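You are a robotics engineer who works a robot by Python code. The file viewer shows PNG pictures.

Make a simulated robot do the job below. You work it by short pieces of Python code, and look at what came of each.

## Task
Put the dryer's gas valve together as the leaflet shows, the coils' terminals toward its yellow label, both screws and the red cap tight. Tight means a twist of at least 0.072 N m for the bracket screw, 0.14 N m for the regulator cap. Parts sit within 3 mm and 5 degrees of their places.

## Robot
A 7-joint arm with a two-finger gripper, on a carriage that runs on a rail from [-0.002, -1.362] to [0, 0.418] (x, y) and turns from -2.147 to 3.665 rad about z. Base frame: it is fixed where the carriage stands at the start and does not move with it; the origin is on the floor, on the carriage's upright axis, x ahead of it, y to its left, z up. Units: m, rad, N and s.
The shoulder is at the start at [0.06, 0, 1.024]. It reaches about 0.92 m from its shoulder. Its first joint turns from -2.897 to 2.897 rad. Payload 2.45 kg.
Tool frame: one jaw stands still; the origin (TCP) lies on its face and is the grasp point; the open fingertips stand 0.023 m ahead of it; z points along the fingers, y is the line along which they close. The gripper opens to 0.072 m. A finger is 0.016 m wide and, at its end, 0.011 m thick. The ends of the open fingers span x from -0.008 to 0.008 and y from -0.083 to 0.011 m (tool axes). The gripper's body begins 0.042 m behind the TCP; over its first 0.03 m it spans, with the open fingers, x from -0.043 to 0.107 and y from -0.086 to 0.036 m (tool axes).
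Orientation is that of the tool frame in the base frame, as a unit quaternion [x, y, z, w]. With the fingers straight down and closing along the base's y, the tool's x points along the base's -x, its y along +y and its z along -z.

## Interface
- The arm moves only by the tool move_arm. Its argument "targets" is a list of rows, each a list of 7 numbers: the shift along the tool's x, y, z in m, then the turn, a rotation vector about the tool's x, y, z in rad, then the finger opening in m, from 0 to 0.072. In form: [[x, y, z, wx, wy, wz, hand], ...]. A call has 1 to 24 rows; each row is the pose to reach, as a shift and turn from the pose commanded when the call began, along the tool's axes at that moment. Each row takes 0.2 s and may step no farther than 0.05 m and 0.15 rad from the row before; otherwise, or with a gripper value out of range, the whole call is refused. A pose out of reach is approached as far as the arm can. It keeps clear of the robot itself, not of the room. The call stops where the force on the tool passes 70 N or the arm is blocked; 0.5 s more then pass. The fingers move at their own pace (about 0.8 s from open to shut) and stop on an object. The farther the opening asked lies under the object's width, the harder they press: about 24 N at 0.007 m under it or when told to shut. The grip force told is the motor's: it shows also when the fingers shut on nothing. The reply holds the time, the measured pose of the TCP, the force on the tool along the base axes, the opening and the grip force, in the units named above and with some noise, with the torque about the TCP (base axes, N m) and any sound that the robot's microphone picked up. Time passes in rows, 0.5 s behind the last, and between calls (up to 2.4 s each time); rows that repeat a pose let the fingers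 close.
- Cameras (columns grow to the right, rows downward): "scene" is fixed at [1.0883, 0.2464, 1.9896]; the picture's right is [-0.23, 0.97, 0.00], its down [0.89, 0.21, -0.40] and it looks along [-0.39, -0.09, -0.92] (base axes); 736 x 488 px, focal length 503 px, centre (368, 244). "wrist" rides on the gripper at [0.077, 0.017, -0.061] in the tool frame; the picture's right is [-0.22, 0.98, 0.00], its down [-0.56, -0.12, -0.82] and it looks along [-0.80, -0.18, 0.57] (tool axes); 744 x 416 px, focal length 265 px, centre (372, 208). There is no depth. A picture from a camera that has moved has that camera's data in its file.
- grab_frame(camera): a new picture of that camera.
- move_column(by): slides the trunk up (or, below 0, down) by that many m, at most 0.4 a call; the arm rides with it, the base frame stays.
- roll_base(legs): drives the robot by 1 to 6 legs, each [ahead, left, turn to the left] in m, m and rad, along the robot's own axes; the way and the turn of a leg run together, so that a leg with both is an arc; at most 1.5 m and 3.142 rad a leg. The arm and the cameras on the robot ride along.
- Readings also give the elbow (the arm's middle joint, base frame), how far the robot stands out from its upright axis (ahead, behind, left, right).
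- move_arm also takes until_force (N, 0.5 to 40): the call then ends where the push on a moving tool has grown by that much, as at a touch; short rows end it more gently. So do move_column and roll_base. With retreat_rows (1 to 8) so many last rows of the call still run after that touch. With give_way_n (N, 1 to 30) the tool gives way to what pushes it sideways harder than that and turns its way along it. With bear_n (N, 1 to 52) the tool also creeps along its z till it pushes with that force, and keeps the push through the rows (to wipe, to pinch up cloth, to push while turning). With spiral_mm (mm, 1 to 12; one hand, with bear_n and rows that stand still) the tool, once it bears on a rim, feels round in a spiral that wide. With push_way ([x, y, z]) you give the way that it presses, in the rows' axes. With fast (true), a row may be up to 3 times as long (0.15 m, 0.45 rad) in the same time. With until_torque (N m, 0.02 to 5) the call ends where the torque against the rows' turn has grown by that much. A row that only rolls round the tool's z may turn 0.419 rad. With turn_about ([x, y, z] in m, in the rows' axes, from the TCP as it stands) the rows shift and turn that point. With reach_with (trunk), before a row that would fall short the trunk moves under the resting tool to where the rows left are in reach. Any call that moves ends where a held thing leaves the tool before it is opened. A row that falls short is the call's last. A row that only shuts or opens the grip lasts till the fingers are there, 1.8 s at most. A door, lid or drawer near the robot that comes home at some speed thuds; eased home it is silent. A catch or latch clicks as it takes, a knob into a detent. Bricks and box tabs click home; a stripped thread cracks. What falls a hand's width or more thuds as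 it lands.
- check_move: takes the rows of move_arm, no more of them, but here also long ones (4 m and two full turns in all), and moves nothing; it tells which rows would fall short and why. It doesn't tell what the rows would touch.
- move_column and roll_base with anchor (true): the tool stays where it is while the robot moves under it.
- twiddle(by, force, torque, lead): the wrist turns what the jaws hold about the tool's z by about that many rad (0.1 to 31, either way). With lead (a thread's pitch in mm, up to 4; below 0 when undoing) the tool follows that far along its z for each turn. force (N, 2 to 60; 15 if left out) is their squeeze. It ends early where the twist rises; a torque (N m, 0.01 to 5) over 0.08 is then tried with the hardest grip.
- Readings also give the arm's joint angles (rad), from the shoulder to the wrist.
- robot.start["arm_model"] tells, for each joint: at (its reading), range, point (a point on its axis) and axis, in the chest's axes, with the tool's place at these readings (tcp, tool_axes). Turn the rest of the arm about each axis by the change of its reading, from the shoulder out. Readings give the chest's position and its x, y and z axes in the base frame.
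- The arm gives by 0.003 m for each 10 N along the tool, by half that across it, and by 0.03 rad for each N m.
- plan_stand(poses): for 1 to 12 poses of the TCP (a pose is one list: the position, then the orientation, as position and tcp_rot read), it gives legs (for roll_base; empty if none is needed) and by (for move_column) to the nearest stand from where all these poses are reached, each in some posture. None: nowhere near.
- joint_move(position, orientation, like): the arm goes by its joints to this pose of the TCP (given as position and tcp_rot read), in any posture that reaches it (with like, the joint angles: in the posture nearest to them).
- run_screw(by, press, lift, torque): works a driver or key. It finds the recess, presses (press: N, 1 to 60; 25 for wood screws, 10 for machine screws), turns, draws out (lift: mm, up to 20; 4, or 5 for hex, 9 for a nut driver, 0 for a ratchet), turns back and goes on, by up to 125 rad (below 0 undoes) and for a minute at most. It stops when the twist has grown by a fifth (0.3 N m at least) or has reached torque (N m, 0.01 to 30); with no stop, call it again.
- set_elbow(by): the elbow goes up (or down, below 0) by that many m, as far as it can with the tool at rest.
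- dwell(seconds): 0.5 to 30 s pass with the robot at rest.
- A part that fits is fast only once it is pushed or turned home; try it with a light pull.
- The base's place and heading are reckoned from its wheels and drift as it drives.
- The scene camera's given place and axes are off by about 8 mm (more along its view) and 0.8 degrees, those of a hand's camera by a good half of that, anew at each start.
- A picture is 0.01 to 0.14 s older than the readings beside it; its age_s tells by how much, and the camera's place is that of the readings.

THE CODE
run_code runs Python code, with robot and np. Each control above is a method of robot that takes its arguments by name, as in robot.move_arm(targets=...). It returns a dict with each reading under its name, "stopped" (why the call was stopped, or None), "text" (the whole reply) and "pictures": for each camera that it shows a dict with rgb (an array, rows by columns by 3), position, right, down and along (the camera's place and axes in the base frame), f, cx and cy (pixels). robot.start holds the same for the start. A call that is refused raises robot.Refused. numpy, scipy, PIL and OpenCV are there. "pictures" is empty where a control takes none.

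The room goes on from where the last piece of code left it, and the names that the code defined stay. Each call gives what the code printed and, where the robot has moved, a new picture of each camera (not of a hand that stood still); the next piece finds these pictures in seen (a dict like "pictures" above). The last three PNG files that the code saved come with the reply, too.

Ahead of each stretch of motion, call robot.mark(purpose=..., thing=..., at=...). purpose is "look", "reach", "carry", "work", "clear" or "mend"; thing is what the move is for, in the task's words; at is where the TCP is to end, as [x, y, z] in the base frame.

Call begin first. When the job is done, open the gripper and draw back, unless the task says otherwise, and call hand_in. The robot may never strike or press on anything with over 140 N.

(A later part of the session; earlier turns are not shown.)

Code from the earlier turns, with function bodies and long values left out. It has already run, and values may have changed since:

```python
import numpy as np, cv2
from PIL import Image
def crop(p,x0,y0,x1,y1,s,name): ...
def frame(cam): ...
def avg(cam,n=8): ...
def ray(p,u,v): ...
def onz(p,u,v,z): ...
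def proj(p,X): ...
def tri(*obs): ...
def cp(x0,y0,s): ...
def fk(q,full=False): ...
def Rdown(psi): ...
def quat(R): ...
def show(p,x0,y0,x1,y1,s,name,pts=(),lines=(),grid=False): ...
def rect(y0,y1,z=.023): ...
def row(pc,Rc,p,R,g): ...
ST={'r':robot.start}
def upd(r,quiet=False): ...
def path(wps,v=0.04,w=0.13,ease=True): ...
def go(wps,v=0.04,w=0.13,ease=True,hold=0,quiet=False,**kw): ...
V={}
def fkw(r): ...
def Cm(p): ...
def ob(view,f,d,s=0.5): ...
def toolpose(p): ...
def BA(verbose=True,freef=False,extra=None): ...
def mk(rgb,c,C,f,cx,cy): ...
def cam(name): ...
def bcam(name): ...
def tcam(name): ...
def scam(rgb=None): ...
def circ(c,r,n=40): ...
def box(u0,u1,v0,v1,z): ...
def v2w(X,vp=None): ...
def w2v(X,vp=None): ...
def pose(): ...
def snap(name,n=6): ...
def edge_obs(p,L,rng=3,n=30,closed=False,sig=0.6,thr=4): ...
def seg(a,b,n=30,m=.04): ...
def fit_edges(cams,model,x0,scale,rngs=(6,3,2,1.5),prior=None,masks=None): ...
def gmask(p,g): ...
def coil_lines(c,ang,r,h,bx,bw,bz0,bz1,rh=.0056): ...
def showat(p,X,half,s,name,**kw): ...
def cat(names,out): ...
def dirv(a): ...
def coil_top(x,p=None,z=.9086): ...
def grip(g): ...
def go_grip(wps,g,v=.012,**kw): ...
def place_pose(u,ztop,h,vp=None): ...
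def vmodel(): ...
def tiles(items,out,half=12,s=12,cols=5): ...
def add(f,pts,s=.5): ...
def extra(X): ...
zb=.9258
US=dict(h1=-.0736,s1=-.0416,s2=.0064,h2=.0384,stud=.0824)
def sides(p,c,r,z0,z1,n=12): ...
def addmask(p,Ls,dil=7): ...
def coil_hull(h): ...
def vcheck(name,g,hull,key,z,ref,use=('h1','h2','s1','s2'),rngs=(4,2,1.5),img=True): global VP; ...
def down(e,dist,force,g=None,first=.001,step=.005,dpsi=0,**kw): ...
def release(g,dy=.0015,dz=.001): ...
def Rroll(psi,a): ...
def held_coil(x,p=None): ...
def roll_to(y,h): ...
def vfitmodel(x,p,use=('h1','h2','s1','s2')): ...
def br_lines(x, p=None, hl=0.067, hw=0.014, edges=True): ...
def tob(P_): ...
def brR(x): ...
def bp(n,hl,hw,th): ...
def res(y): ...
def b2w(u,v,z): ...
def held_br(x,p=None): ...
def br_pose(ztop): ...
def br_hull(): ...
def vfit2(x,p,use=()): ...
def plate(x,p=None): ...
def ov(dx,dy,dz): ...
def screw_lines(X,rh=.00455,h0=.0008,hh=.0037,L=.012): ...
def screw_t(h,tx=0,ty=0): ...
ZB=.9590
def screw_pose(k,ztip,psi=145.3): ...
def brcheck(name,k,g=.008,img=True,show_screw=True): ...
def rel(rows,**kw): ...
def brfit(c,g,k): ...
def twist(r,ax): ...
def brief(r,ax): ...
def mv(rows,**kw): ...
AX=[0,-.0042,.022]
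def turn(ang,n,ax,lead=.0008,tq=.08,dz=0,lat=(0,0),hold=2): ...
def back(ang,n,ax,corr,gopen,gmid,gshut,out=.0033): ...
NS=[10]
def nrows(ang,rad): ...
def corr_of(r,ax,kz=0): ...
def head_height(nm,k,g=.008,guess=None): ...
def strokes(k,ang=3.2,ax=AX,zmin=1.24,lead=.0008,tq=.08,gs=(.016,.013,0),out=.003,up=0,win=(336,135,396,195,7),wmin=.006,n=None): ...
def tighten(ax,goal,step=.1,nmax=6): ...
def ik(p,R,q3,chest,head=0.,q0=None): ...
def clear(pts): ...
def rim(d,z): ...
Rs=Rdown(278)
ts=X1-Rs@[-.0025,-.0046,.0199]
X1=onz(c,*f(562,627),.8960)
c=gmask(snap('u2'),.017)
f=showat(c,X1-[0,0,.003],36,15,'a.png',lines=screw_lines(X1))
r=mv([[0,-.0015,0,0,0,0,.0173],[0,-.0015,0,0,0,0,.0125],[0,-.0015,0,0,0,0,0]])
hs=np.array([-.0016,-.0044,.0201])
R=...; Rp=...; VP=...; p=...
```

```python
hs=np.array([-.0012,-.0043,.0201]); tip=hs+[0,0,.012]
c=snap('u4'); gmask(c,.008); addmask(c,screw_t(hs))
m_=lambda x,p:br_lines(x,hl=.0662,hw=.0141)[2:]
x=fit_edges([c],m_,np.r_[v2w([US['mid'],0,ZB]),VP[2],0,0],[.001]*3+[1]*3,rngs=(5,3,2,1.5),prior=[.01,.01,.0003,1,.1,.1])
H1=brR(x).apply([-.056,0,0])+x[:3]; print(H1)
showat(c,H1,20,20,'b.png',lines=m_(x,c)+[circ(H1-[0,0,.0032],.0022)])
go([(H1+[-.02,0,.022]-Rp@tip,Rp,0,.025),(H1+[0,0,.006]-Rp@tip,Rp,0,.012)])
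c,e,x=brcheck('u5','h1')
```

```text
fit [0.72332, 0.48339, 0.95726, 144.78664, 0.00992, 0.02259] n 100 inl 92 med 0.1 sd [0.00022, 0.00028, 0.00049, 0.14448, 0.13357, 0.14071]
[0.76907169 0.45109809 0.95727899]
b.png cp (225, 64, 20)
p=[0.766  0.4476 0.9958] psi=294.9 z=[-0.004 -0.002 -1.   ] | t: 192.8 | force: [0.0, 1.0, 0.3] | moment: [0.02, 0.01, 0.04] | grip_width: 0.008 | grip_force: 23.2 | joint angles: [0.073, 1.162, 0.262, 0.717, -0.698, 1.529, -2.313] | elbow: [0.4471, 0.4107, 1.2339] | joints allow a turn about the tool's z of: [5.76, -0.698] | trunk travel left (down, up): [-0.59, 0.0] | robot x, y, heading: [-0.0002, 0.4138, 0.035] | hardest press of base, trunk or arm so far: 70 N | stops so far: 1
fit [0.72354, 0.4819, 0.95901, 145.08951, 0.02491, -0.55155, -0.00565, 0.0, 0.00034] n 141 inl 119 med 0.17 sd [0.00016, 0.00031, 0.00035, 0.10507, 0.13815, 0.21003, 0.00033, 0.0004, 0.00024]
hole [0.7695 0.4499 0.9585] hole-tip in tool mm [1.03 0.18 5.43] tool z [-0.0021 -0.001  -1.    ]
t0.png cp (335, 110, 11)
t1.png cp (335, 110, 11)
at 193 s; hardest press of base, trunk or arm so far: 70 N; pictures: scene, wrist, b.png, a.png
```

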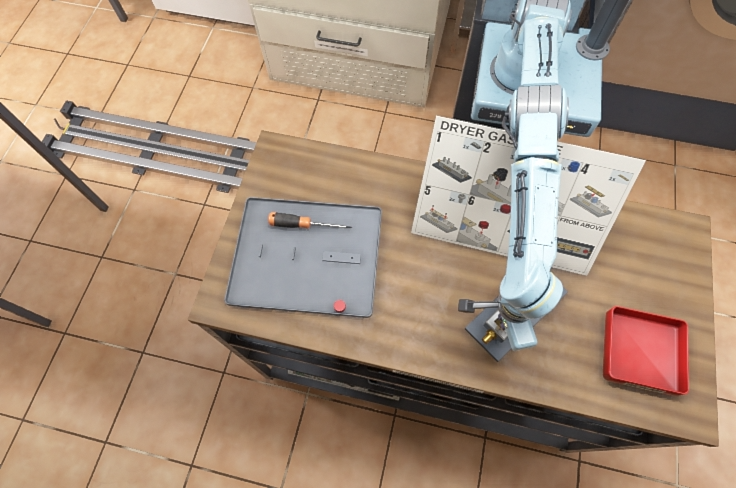

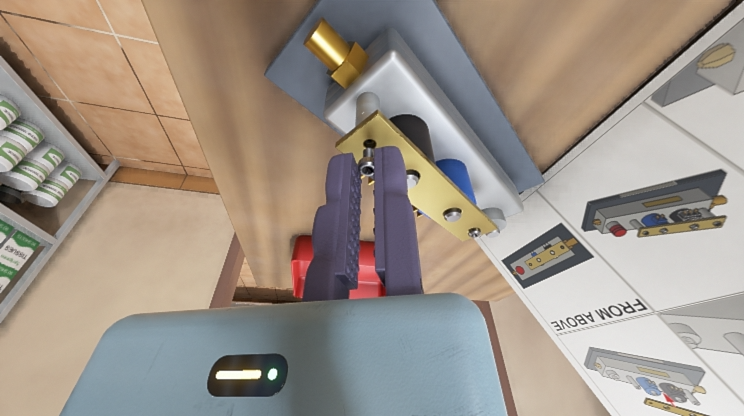

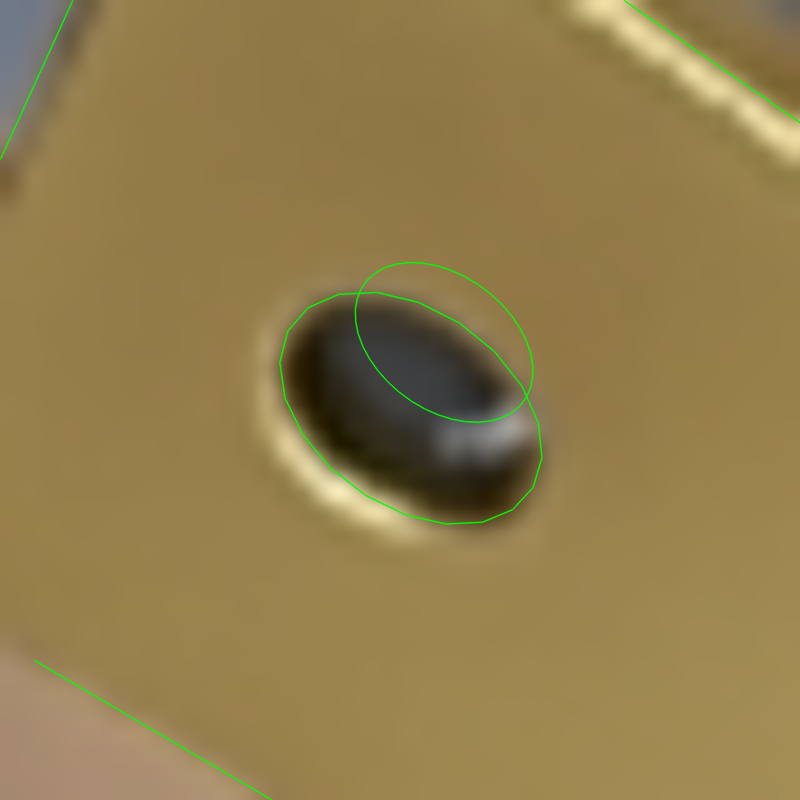

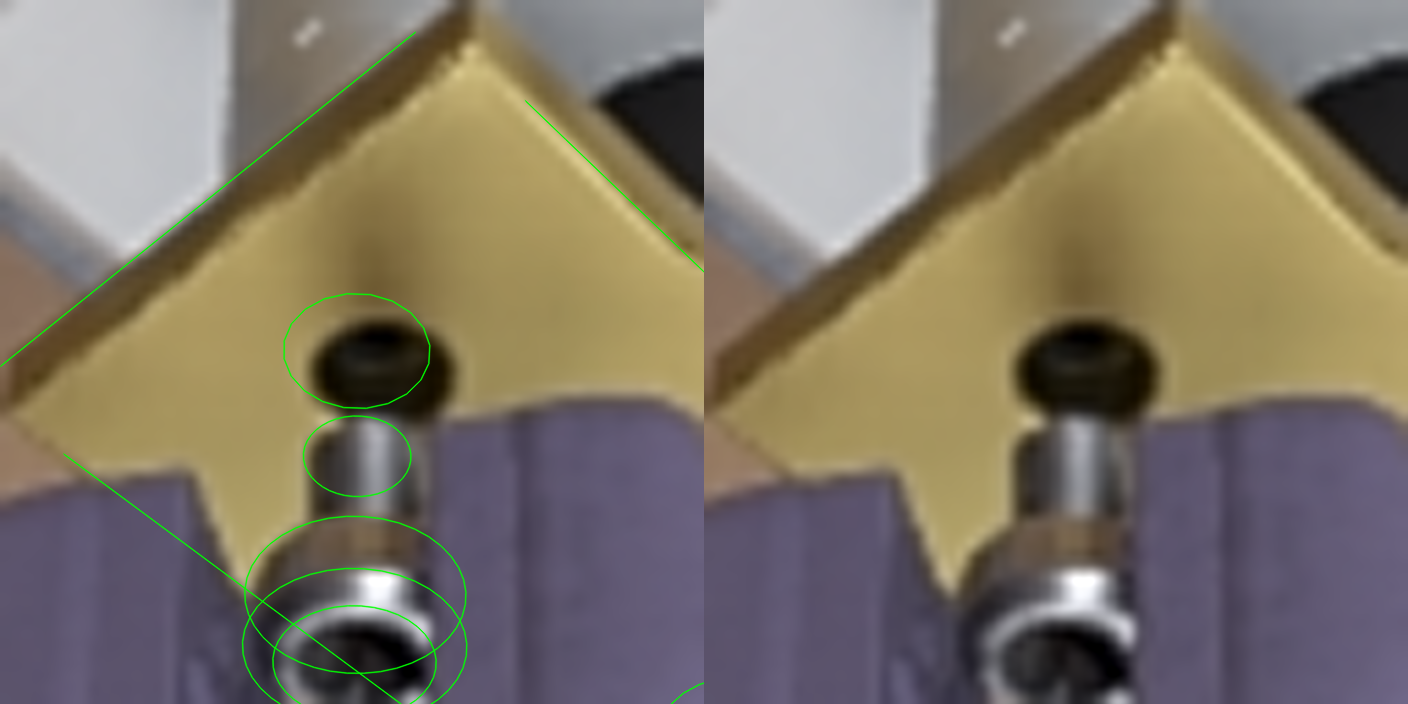

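```python
c=cam('u5'); f=cp(335,110,11); h=onz(c,*f(383,375),ZB-.0003); print('hole',h.round(4),((c['tR'].T@(h-c['tp'])-tip)*1e3).round(2))
def post_m(x,p):
    c_=np.r_[x,0]; d=p['position']-c_; a=np.arctan2(d[1],d[0])+np.linspace(-1.4,1.4,24)
    return sides(p,c_,.00615,zb+.001,zb+.012,12)+[np.stack([x[0]+.00615*np.cos(a),x[1]+.00615*np.sin(a),0*a+zb-.0003],1)]
xp=fit_edges([c],post_m,h[:2],[.001,.001],rngs=(4,2,1.5)); print('post',((c['tR'].T@(np.r_[xp,ZB]-c['tp'])-tip)*1e3).round(2))
show(c,330,85,410,185,10,'a.png',lines=post_m(xp,c)+[circ(h,.0032)])
```

```text
hole [0.7681 0.4507 0.9587] [-0.32  1.06  5.21]
fit [0.76943, 0.45017] n 46 inl 34 med 0.23 sd [7e-05, 0.00011]
post [0.74 0.07 4.91]
at 193 s; hardest press of base, trunk or arm so far: 70 N; pictures: a.png
```

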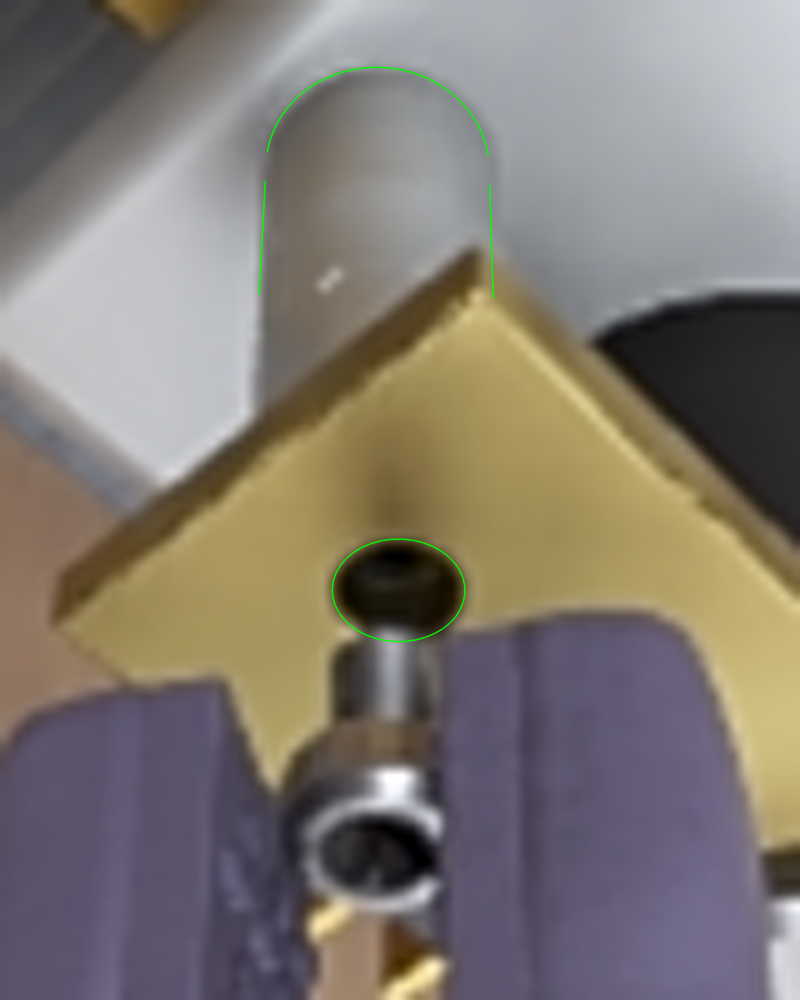

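```python
rel([[-.0002,.0005,.0025],[-.0002,.0005,.0045],[-.0002,.0005,.0058],[-.0002,.0005,.0068]],until_force=2.5)
c=snap('u6'); xp=fit_edges([c],post_m,xp,[.001,.001],rngs=(4,2,1.5)); print('post',((c['tR'].T@(np.r_[xp,ZB]-c['tp'])-tip)*1e3).round(2))
show(c,330,85,410,185,10,'a.png',lines=post_m(xp,c))
```

```text
p=[0.7654 0.4474 0.9899] psi=295.0 z=[-0.004 -0.002 -1.   ] | t: 193.8 | force: [0.1, 0.5, -0.2] | moment: [-0.01, 0.02, 0.0] | grip_width: 0.008 | grip_force: 24.2 | joint angles: [0.075, 1.164, 0.265, 0.735, -0.695, 1.508, -2.302] | elbow: [0.4471, 0.4116, 1.2326] | joints allow a turn about the tool's z of: [5.76, -0.698] | trunk travel left (down, up): [-0.59, 0.0] | robot x, y, heading: [-0.0002, 0.4138, 0.035] | hardest press of base, trunk or arm so far: 70 N | stops so far: 1
fit [0.76934, 0.4495] n 44 inl 41 med 0.2 sd [6e-05, 0.0001]
post [ 1.44 -0.66 -1.53]
at 194 s; hardest press of base, trunk or arm so far: 70 N; pictures: scene, wrist, a.png
```

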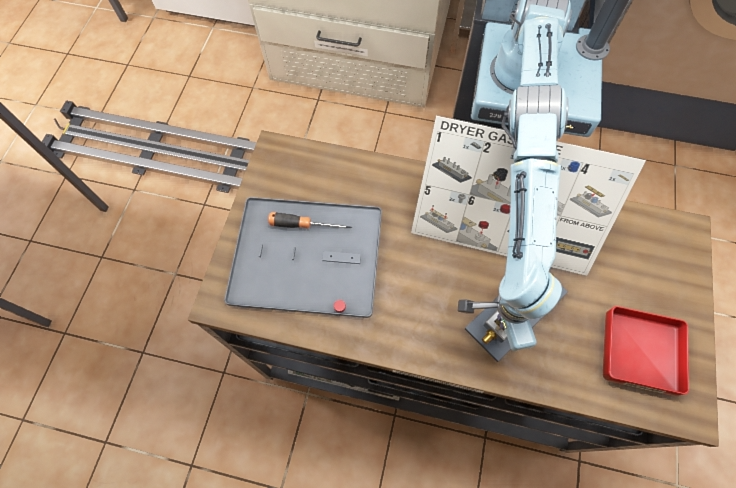

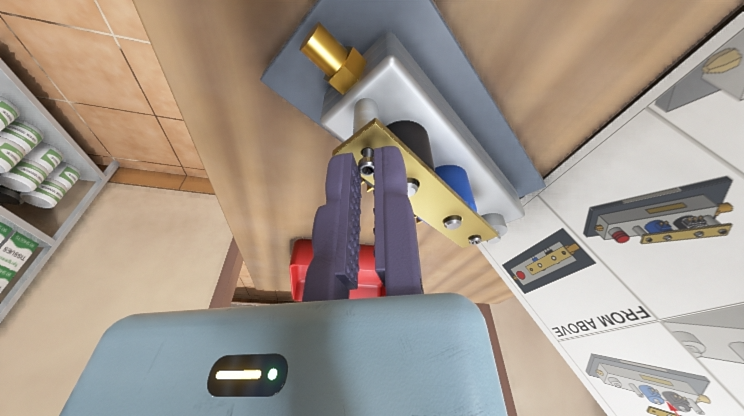

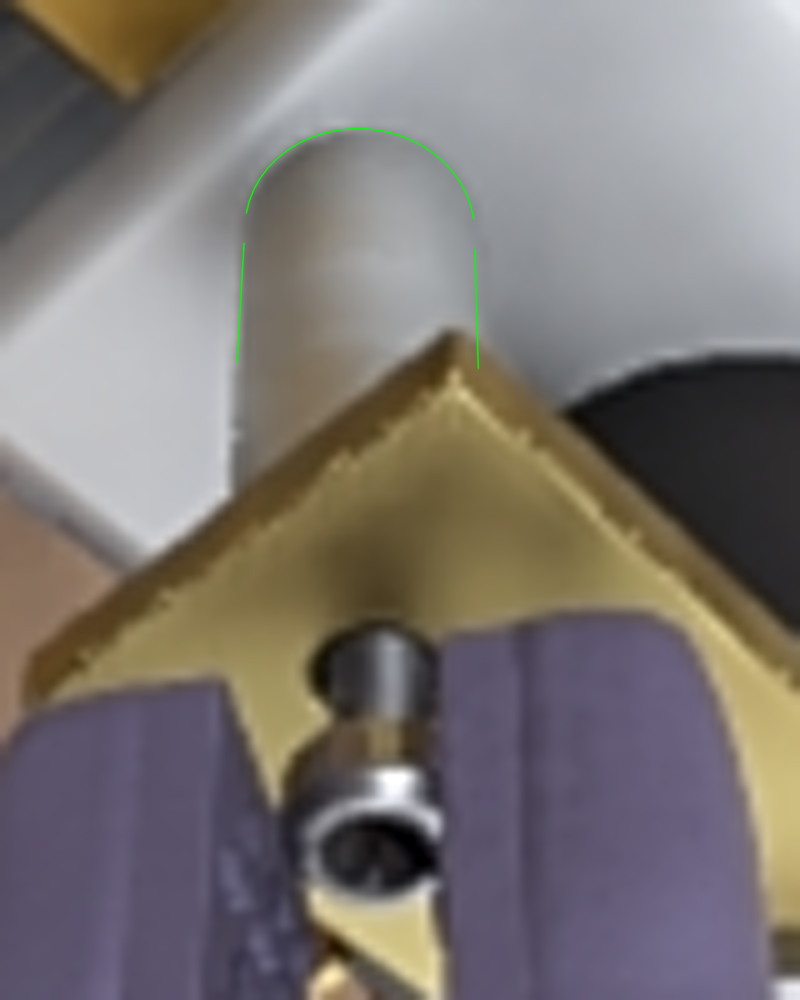

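```python
r=rel([[.0009,-.0009,.0006]]+[[.0009,-.0009,d] for d in (.0012,.002,.003,.004,.005)],until_force=3)
c=snap('u7'); xp=fit_edges([c],post_m,xp,[.001,.001],rngs=(4,2,1.5)); e=c['tR'].T@(np.r_[xp,ZB]-c['tp'])-tip; print('post',(e*1e3).round(2))
show(c,330,85,410,185,7,'b.png',lines=post_m(xp,c))
AX1=[-.0010,-.0042,.022]
if r['stopped'] and e[2]<-.0025:
    robot.mark(purpose='work',thing='second bracket screw',at=(c['tp']-[0,0,.004]).round(4).tolist())
    ang=np.radians(135); rows=[[0,0,.0006,0,0,0,0]]+[[0,0,.0006+.0003*a,0,0,ang*a,0] for a in np.arange(1,13)/12]; rows+=[rows[-1]]*2
    r=mv(rows,turn_about=AX1,until_torque=.1); brief(r,AX1); print(r['elbow'],r['joint angles'],clear(fk(r['joint angles'],True)[2]@np.array(r['chest axes'])+r['chest position']))
    c=snap('u8'); show(c,330,115,410,195,8,'a.png')
```

```text
p=[0.7656 0.4472 0.9881] psi=295.0 z=[-0.004  0.    -1.   ] | t: 195.1 | force: [-0.4, 2.6, 0.4] | moment: [0.06, 0.05, 0.02] | grip_width: 0.0075 | grip_force: 24.2 | joint angles: [0.075, 1.171, 0.265, 0.723, -0.695, 1.513, -2.306] | elbow: [0.4496, 0.4106, 1.2291] | joints allow a turn about the tool's z of: [5.76, -0.698] | trunk travel left (down, up): [-0.59, 0.0] | robot x, y, heading: [-0.0002, 0.4138, 0.035] | hardest press of base, trunk or arm so far: 70 N | stops so far: 1 | stopped in row 4: the force on the tool changed by as much as was asked; the commanded pose now lies on the row's line, as far along as the tool got
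fit [0.7691, 0.44982] n 48 inl 38 med 0.25 sd [7e-05, 0.00011]
post [ 0.48  0.24 -2.13]
at 195 s; hardest press of base, trunk or arm so far: 70 N; pictures: scene, wrist, b.png
```

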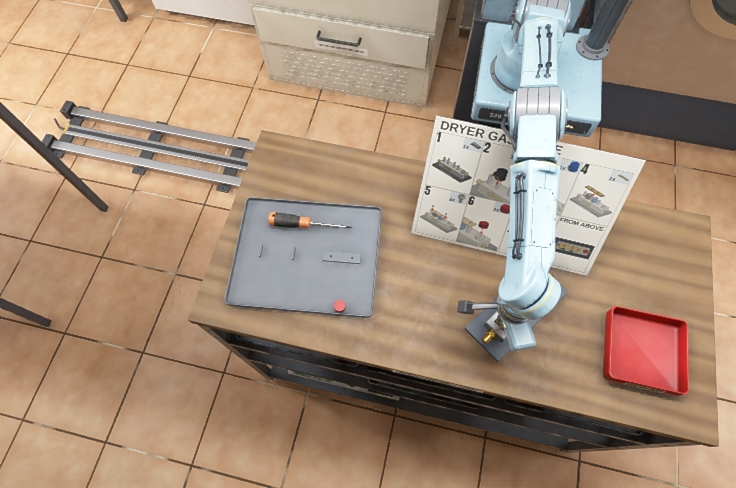

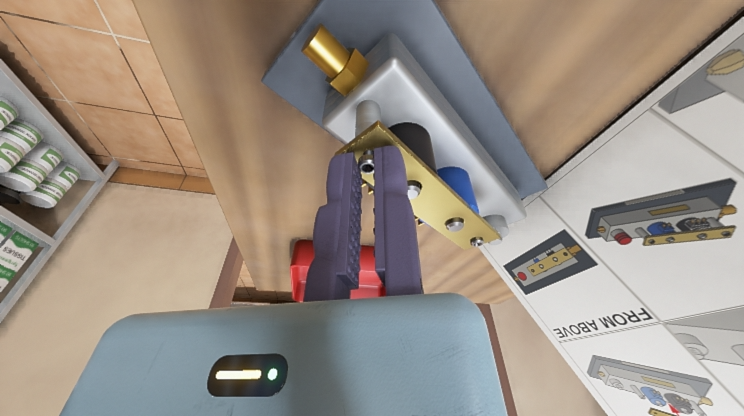

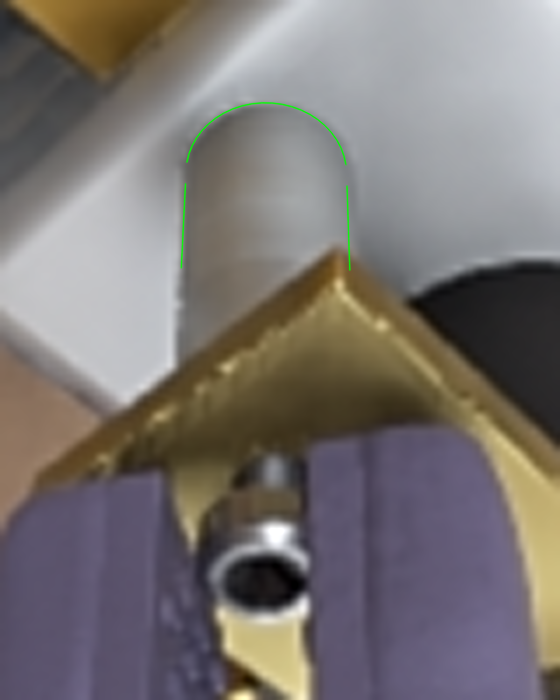

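```python
AX1=[-.0006,-.0042,.022]
robot.mark(purpose='work',thing='second bracket screw',at=(pose()[0]-[0,0,.005]).round(4).tolist())
def armclear(r): return round(clear(fk(r['joint angles'],True)[2]@np.array(r['chest axes'])+r['chest position']),4)
ang=np.radians(125); rows=[[-.0003,0,.0005,0,0,0,0]]+[[-.0003,0,.0005+.0003*a,0,0,ang*a,0] for a in np.arange(1,11)/10]; rows+=[rows[-1]]*2
r=mv(rows,turn_about=AX1,until_torque=.11); brief(r,AX1); print(r['elbow'],r['joint angles'],armclear(r))
c=snap('u8'); show(c,330,115,410,195,10,'a.png')
```

```text
t=197.7 z=0.9892 psi=169.8 twist=0.006 Ftool=[-0.6  1.8 -1.6] g=0.0075,24.3 q3=-0.105 elbow=1.2321 []
[0.4499, 0.4465, 1.2321] [-0.051, 1.173, -0.105, 0.703, -0.339, 1.503, -0.246] 0.0767
at 198 s; hardest press of base, trunk or arm so far: 70 N; pictures: scene, wrist, a.png
```

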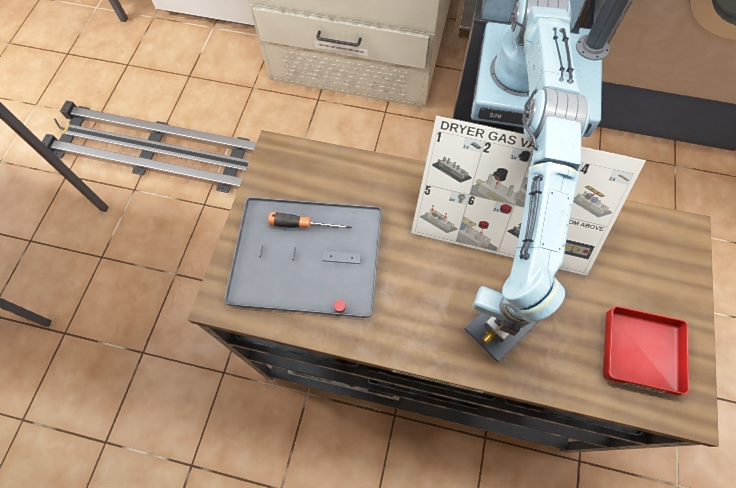

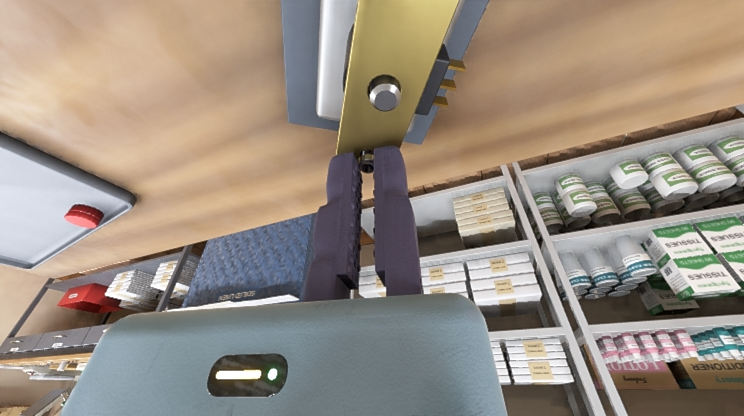

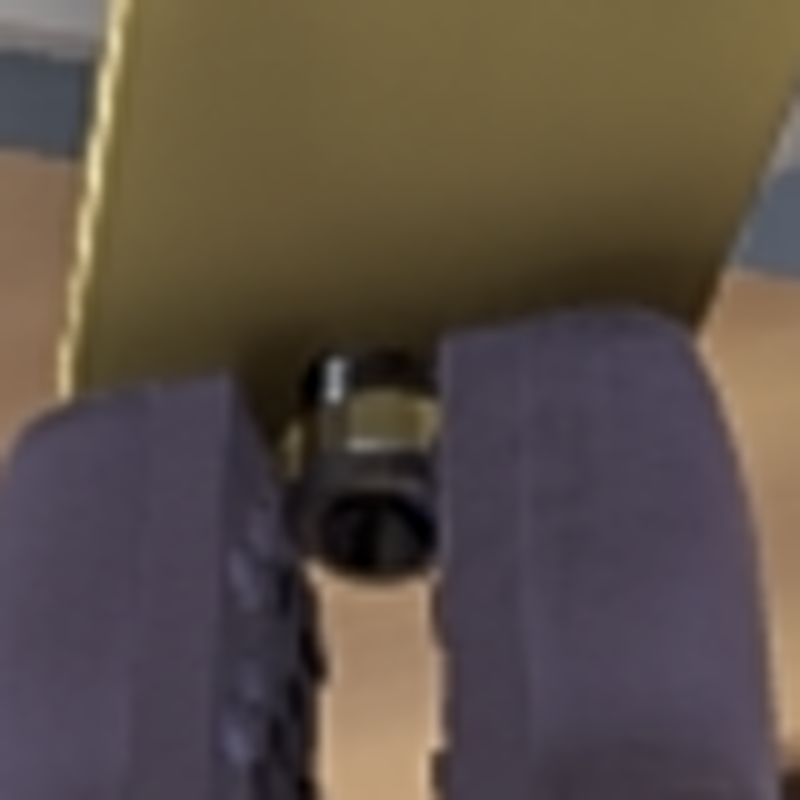

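```python
a=np.radians(20)
r=mv([[0,0,0,0,0,a/2,0],[0,0,0,0,0,a,0],[0,0,-.0014,0,0,a,0],[0,0,-.0014,0,0,a,0],[0,0,-.0014,0,0,a,0],[0,0,-.0014,0,0,a,0]],turn_about=AX1); brief(r,AX1); print(r['force'],armclear(r))
c=snap('u9'); show(c,330,115,410,195,10,'a.png'); print(c['tp'])
```

```text
t=199.0 z=0.9893 psi=149.7 twist=-0.007 Ftool=[3.2 0.6 1. ] g=0.0075,23.5 q3=-0.169 elbow=1.2232 []
[-3.2, 3.3, 0.4] 0.0696
[0.77206089 0.45341112 0.98889036]
at 199 s; hardest press of base, trunk or arm so far: 70 N; pictures: scene, wrist, a.png
```

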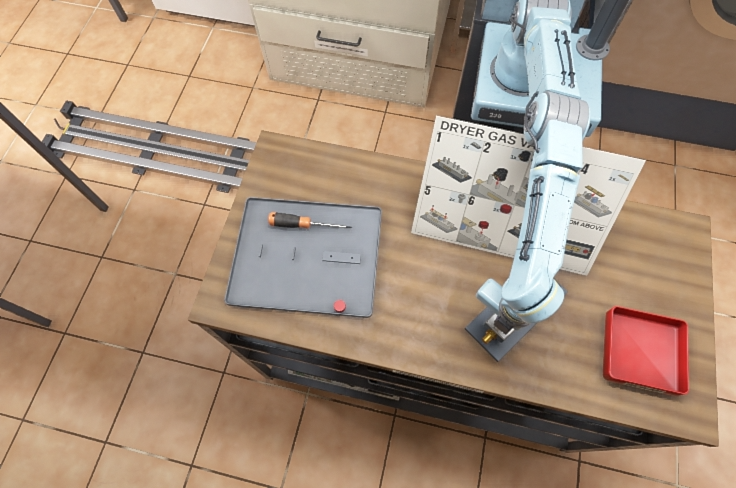

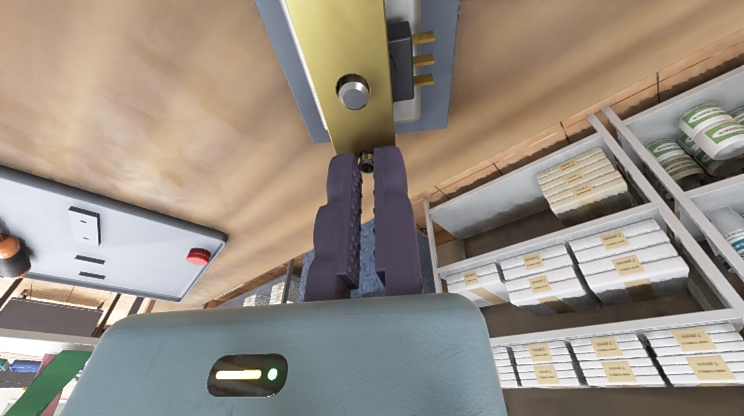

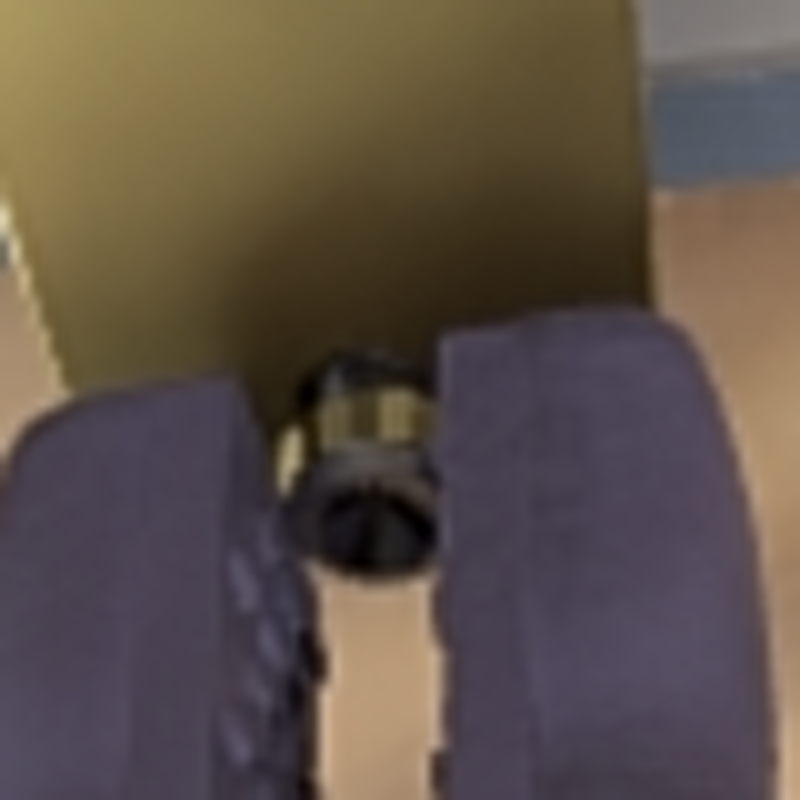

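```python
HT={'z':.9671}
def run_in(k,ang,ax,n=None,tq=.1,zfloor=.9832,first_gain=.6,cmin=.058):
    ims=[]
    for i in range(k):
        zt_=max(HT['z']+.0203,zfloor); up=float(np.clip((zt_-pose()[0][2])*(first_gain if i==0 else .6),-.002,.001))
        r=back(ang,nrows(ang,np.hypot(ax[0],ax[1]-.003)),ax,corr_of(ST['r'],ax)-[0,0,up],.016,.013,0,out=.003); m,F=twist(r,ax)
        if r['stopped'] or abs(F).max()>9 or r['grip_width']<.006: brief(r,ax); print('HALT'); break
        r=turn(ang,n or nrows(ang,np.hypot(*ax[:2])),ax,tq=tq); print('grip F',F.round(1),end=' '); m,F=brief(r,ax); HT['z']-=.0008*ang/2/np.pi
        NS[0]+=1; nm=f's{NS[0]}'; snap(nm,4); show(tcam(nm),341,140,391,190,6,f't{i}.png'); ims.append(f't{i}.png')
        if r['stopped'] or abs(F).max()>9 or armclear(r)<cmin or m>.075 or 'leant' in r['text']: print('HALT',armclear(r)); break
    print('head z est',HT['z'],'tcp',pose()[0],'clear',armclear(ST['r']))
    if ims: cat(ims,'a.png')
A1=np.radians(145)
run_in(2,A1,AX1,first_gain=1.1)
```

```text
grip F [ 0.1 -2.1 -0.4] t=204.5 z=0.9883 psi=150.0 twist=0.014 Ftool=[1.4 1.6 0.3] g=0.0078,23.7 q3=-0.176 elbow=1.225 []
grip F [ 0.9 -5.2 -0.8] t=210.4 z=0.9875 psi=149.4 twist=0.020 Ftool=[ 7.  -1.6 -2.8] g=0.0084,24.1 q3=-0.183 elbow=1.2228 []
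head z est 0.9664555555555555 tcp [0.77030435 0.45372052 0.98749644] clear 0.0707
at 210 s; hardest press of base, trunk or arm so far: 70 N; pictures: scene, wrist, a.png
```

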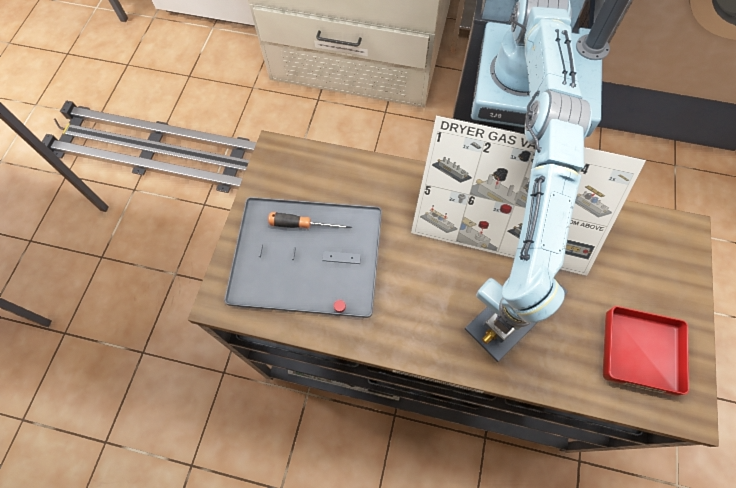

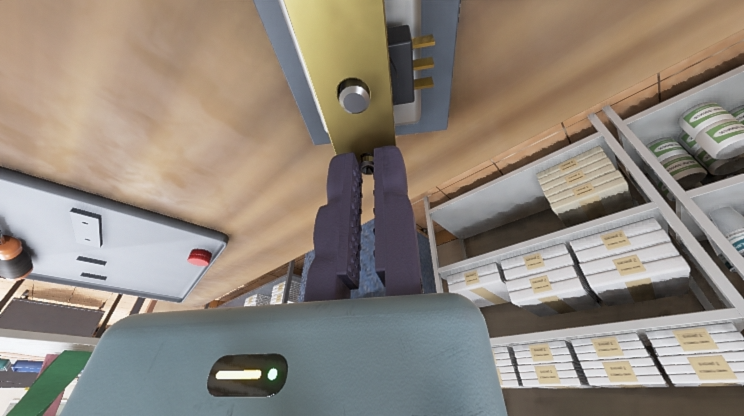

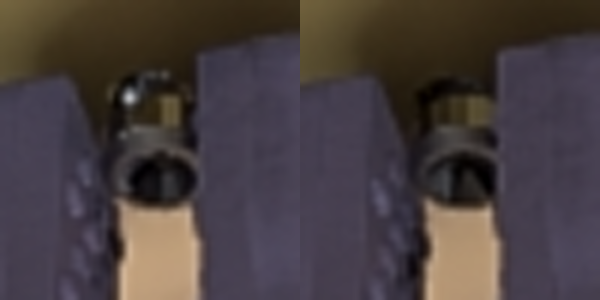

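```python
AX1=[-.0012,-.0039,.022]
run_in(4,A1,AX1)
```

```text
grip F [ 1.4 -2.7  0.4] t=216.9 z=0.986 psi=150.0 twist=0.005 Ftool=[ 1.4  0.5 -0.4] g=0.0081,23.2 q3=-0.187 elbow=1.2245 []
grip F [ 1.1 -0.5  0. ] t=222.7 z=0.9857 psi=149.9 twist=0.016 Ftool=[ 1.5 -0.6 -1.8] g=0.0081,24.1 q3=-0.19 elbow=1.2252 []
grip F [-0.2 -0.4 -0. ] t=228.5 z=0.9863 psi=150.0 twist=-0.031 Ftool=[ 0.2  1.7 -0.1] g=0.0081,24.1 q3=-0.195 elbow=1.2222 []
grip F [ 0.8 -2.3  0. ] t=234.7 z=0.9852 psi=150.0 twist=-0.015 Ftool=[-1.3  0.1  0.6] g=0.0081,23.7 q3=-0.197 elbow=1.226 []
head z est 0.9651666666666666 tcp [0.77065494 0.45364957 0.98529089] clear 0.0723
at 235 s; hardest press of base, trunk or arm so far: 70 N; pictures: scene, wrist, a.png
```

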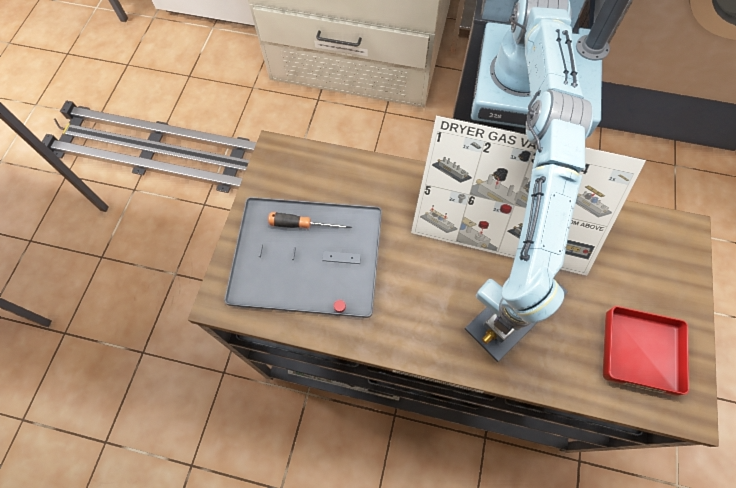

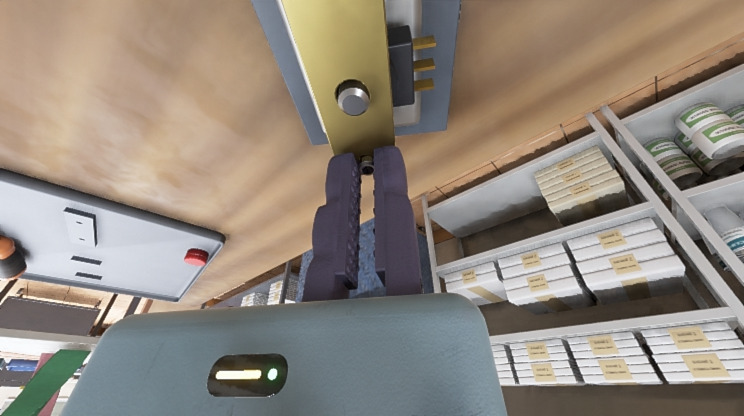

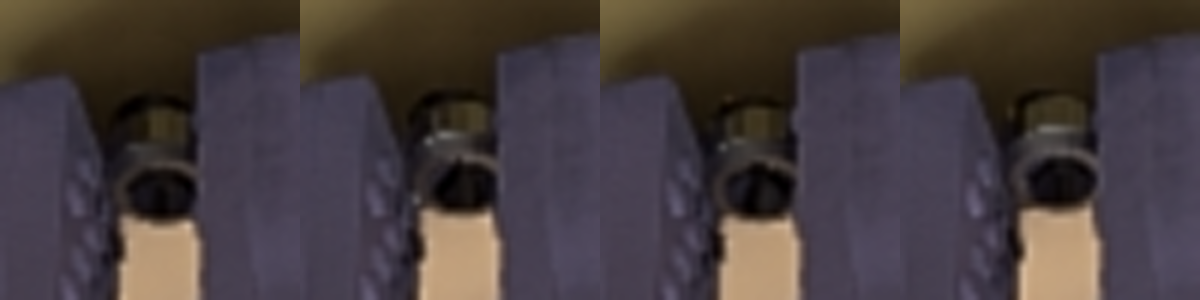

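```python
run_in(5,A1,AX1)
```

```text
grip F [-1.9  2.1 -0.3] t=241.3 z=0.9865 psi=149.7 twist=0.007 Ftool=[ 1.2 -1.8 -1.6] g=0.0074,23.3 q3=-0.195 elbow=1.2256 []
grip F [-0.4 -3.7 -0.3] t=247.1 z=0.9863 psi=150.0 twist=-0.007 Ftool=[-3.7  2.5  0. ] g=0.0088,23.9 q3=-0.195 elbow=1.2262 []
grip F [ 0.3  2.5 -0.2] t=253.2 z=0.985 psi=149.9 twist=-0.012 Ftool=[-0.7 -0.5  0.1] g=0.0077,23.8 q3=-0.195 elbow=1.2246 []
grip F [ 2.2 -0.2  0.3] t=259.5 z=0.9835 psi=149.7 twist=-0.019 Ftool=[-0.2 -1.  -0. ] g=0.0077,23.9 q3=-0.197 elbow=1.2246 []
grip F [-0.4  3.  -2.6] t=265.3 z=0.9844 psi=149.7 twist=0.043 Ftool=[-1.4  1.  -4. ] g=0.0077,23.8 q3=-0.201 elbow=1.2235 []
head z est 0.9635555555555555 tcp [0.7712577  0.45343222 0.98411075] clear 0.0708
at 265 s; hardest press of base, trunk or arm so far: 70 N; pictures: scene, wrist, a.png
```

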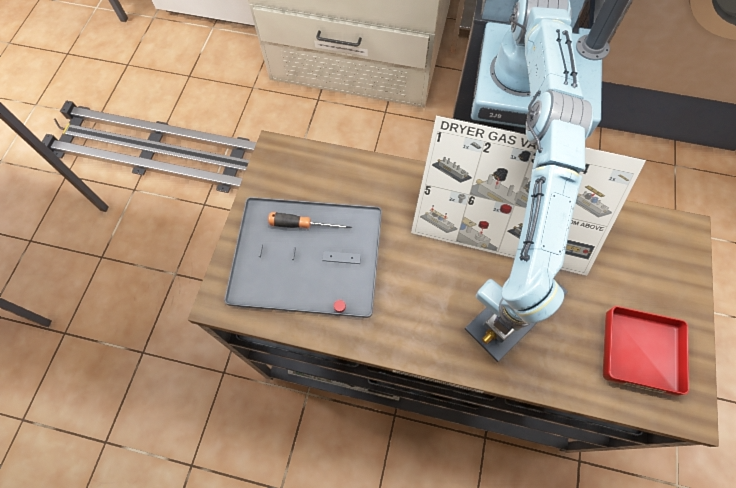

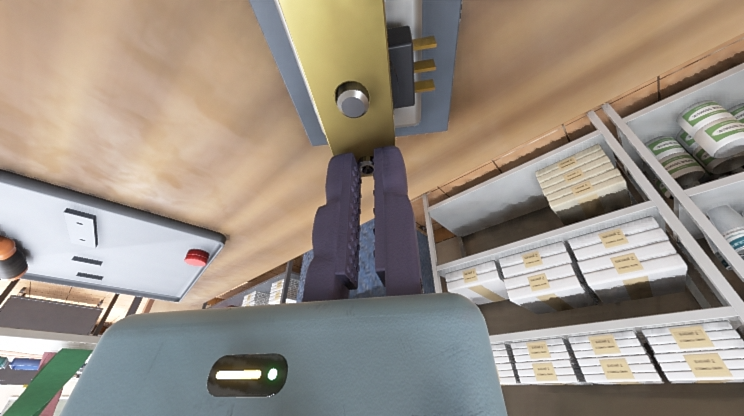

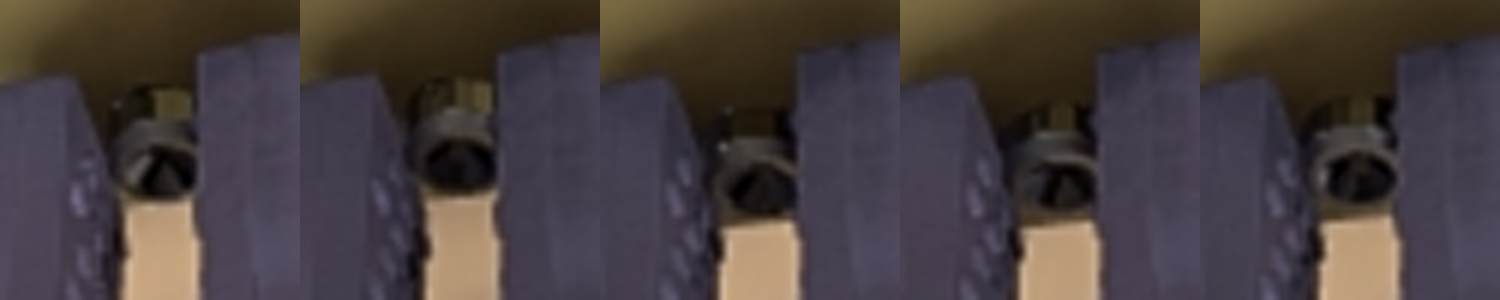

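```python
def seat_stroke(ang,ax,up,n=13,tq=.1,gs=(.016,.013,0),lead=.0008,win=(341,140,391,190,12)):
    r=back(ang,nrows(ang,np.hypot(ax[0],ax[1]-.003)),ax,corr_of(ST['r'],ax)-[0,0,up],*gs,out=.003); m,F=brief(r,ax)
    if r['stopped'] or abs(F).max()>9 or r['grip_width']<.006: print('HALT'); return r
    r=turn(ang,n,ax,tq=tq,lead=lead); brief(r,ax); NS[0]+=1; nm=f's{NS[0]}'; snap(nm,4); show(tcam(nm),*win,'a.png'); print(pose()[0]); return r
r=seat_stroke(A1,AX1,.0016)
```

```text
t=268.9 z=0.9847 psi=295.2 twist=0.048 Ftool=[-0.4  0.6  0. ] g=0.0076,24.0 q3=0.234 elbow=1.2278 []
t=273.2 z=0.9851 psi=150.0 twist=-0.012 Ftool=[-0.6 -0.1 -0.5] g=0.0082,23.9 q3=-0.199 elbow=1.222 []
[0.77057659 0.45300777 0.98523584]
at 273 s; hardest press of base, trunk or arm so far: 70 N; pictures: scene, wrist, a.png
```

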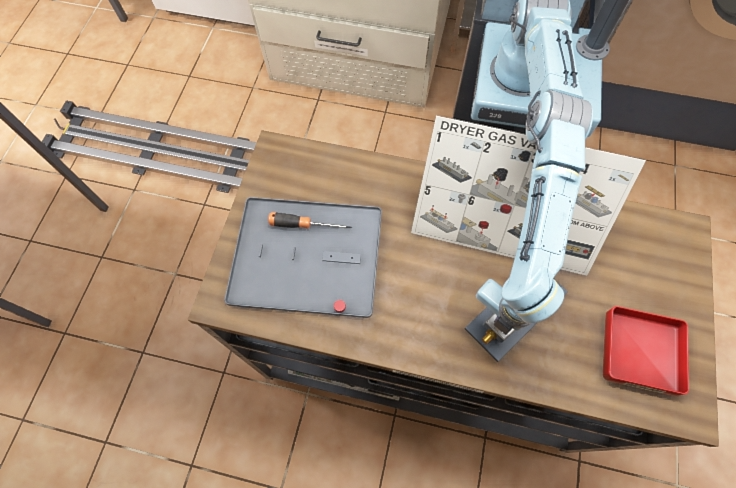

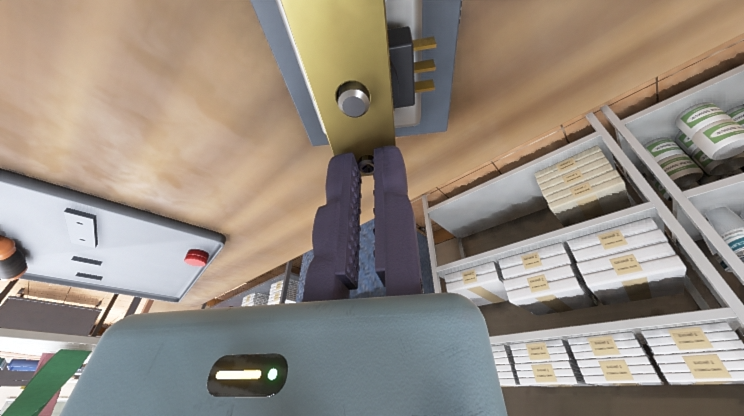

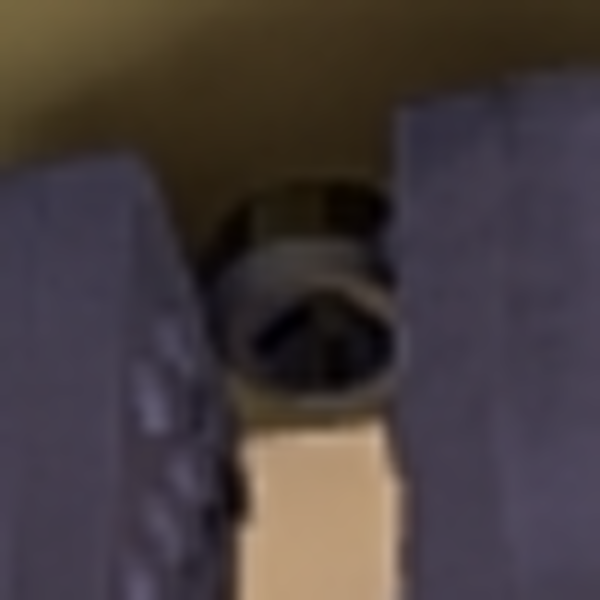

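```python
r=seat_stroke(A1,AX1,-.0002)
```

```text
t=277.0 z=0.9842 psi=295.2 twist=0.028 Ftool=[-0.2  1.  -0.1] g=0.0071,24.3 q3=0.239 elbow=1.2324 []
t=281.3 z=0.9847 psi=150.0 twist=0.016 Ftool=[-1.1 -0.2 -4.8] g=0.0076,24.2 q3=-0.204 elbow=1.2245 []
[0.77074424 0.4535559  0.98524811]
at 281 s; hardest press of base, trunk or arm so far: 70 N; pictures: scene, wrist, a.png
```

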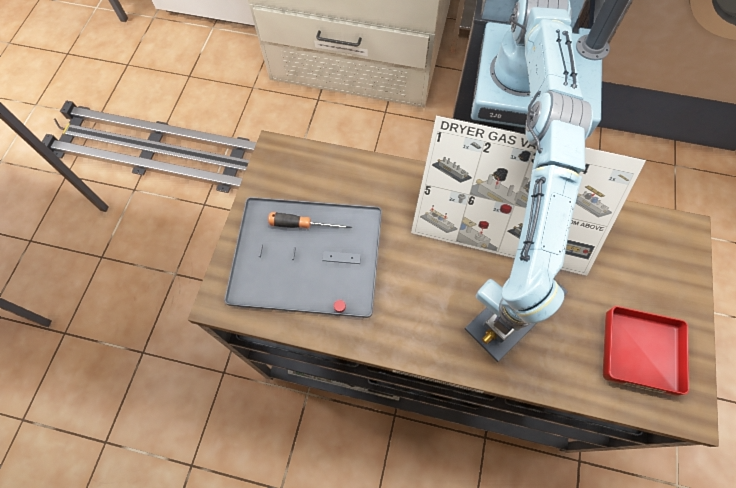

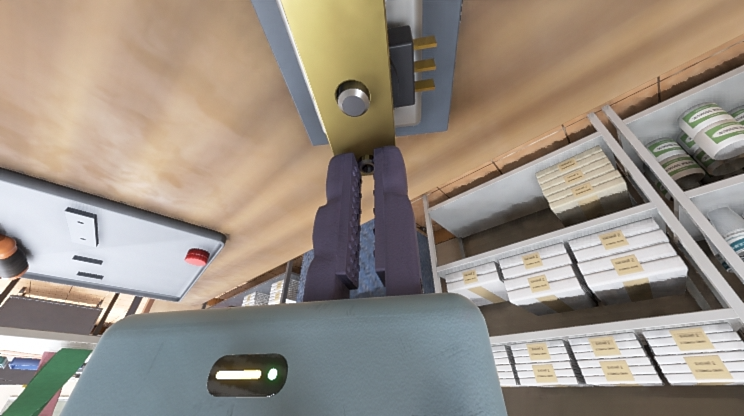

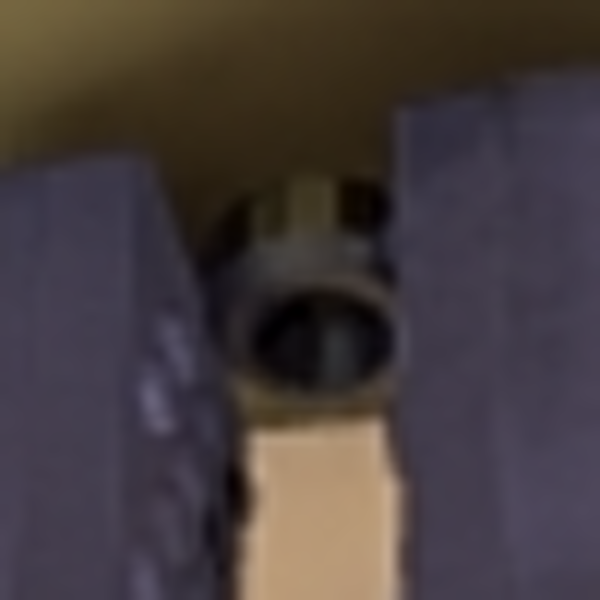

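```python
names=[f's{i}' for i in range(NS[0]-7,NS[0]+1)]; T=[]
for n in names:
    im=V[n]['rgb'].astype(float); prof=im[168:182,363:370,0].mean(1); j=np.argmax(prof>135); ye=168+j-1+(135-prof[j-1])/(prof[j]-prof[j-1])
    M=np.array([[12,0,-(355)*12],[0,12,-(ye-26)*12]],float)
    w=cv2.warpAffine(im,M,(300,360),flags=cv2.INTER_CUBIC); w=(255*np.clip(w/140,0,1)**.7).astype(np.uint8).copy(); cv2.putText(w,n,(3,14),0,.5,(255,255,0),1)
    for y in range(60,360,60): cv2.line(w,(0,y),(20,y),(0,255,0),1)
    T.append(w); print(n,round(ye,2))
Image.fromarray(np.vstack([np.hstack(T[:4]),np.hstack(T[4:])])).save('a.png')
```

```text
s25 174.86
s26 173.57
s27 172.75
s28 177.03
s29 177.15
s30 176.21
s31 175.54
s32 175.34
at 281 s; hardest press of base, trunk or arm so far: 70 N; pictures: a.png
```

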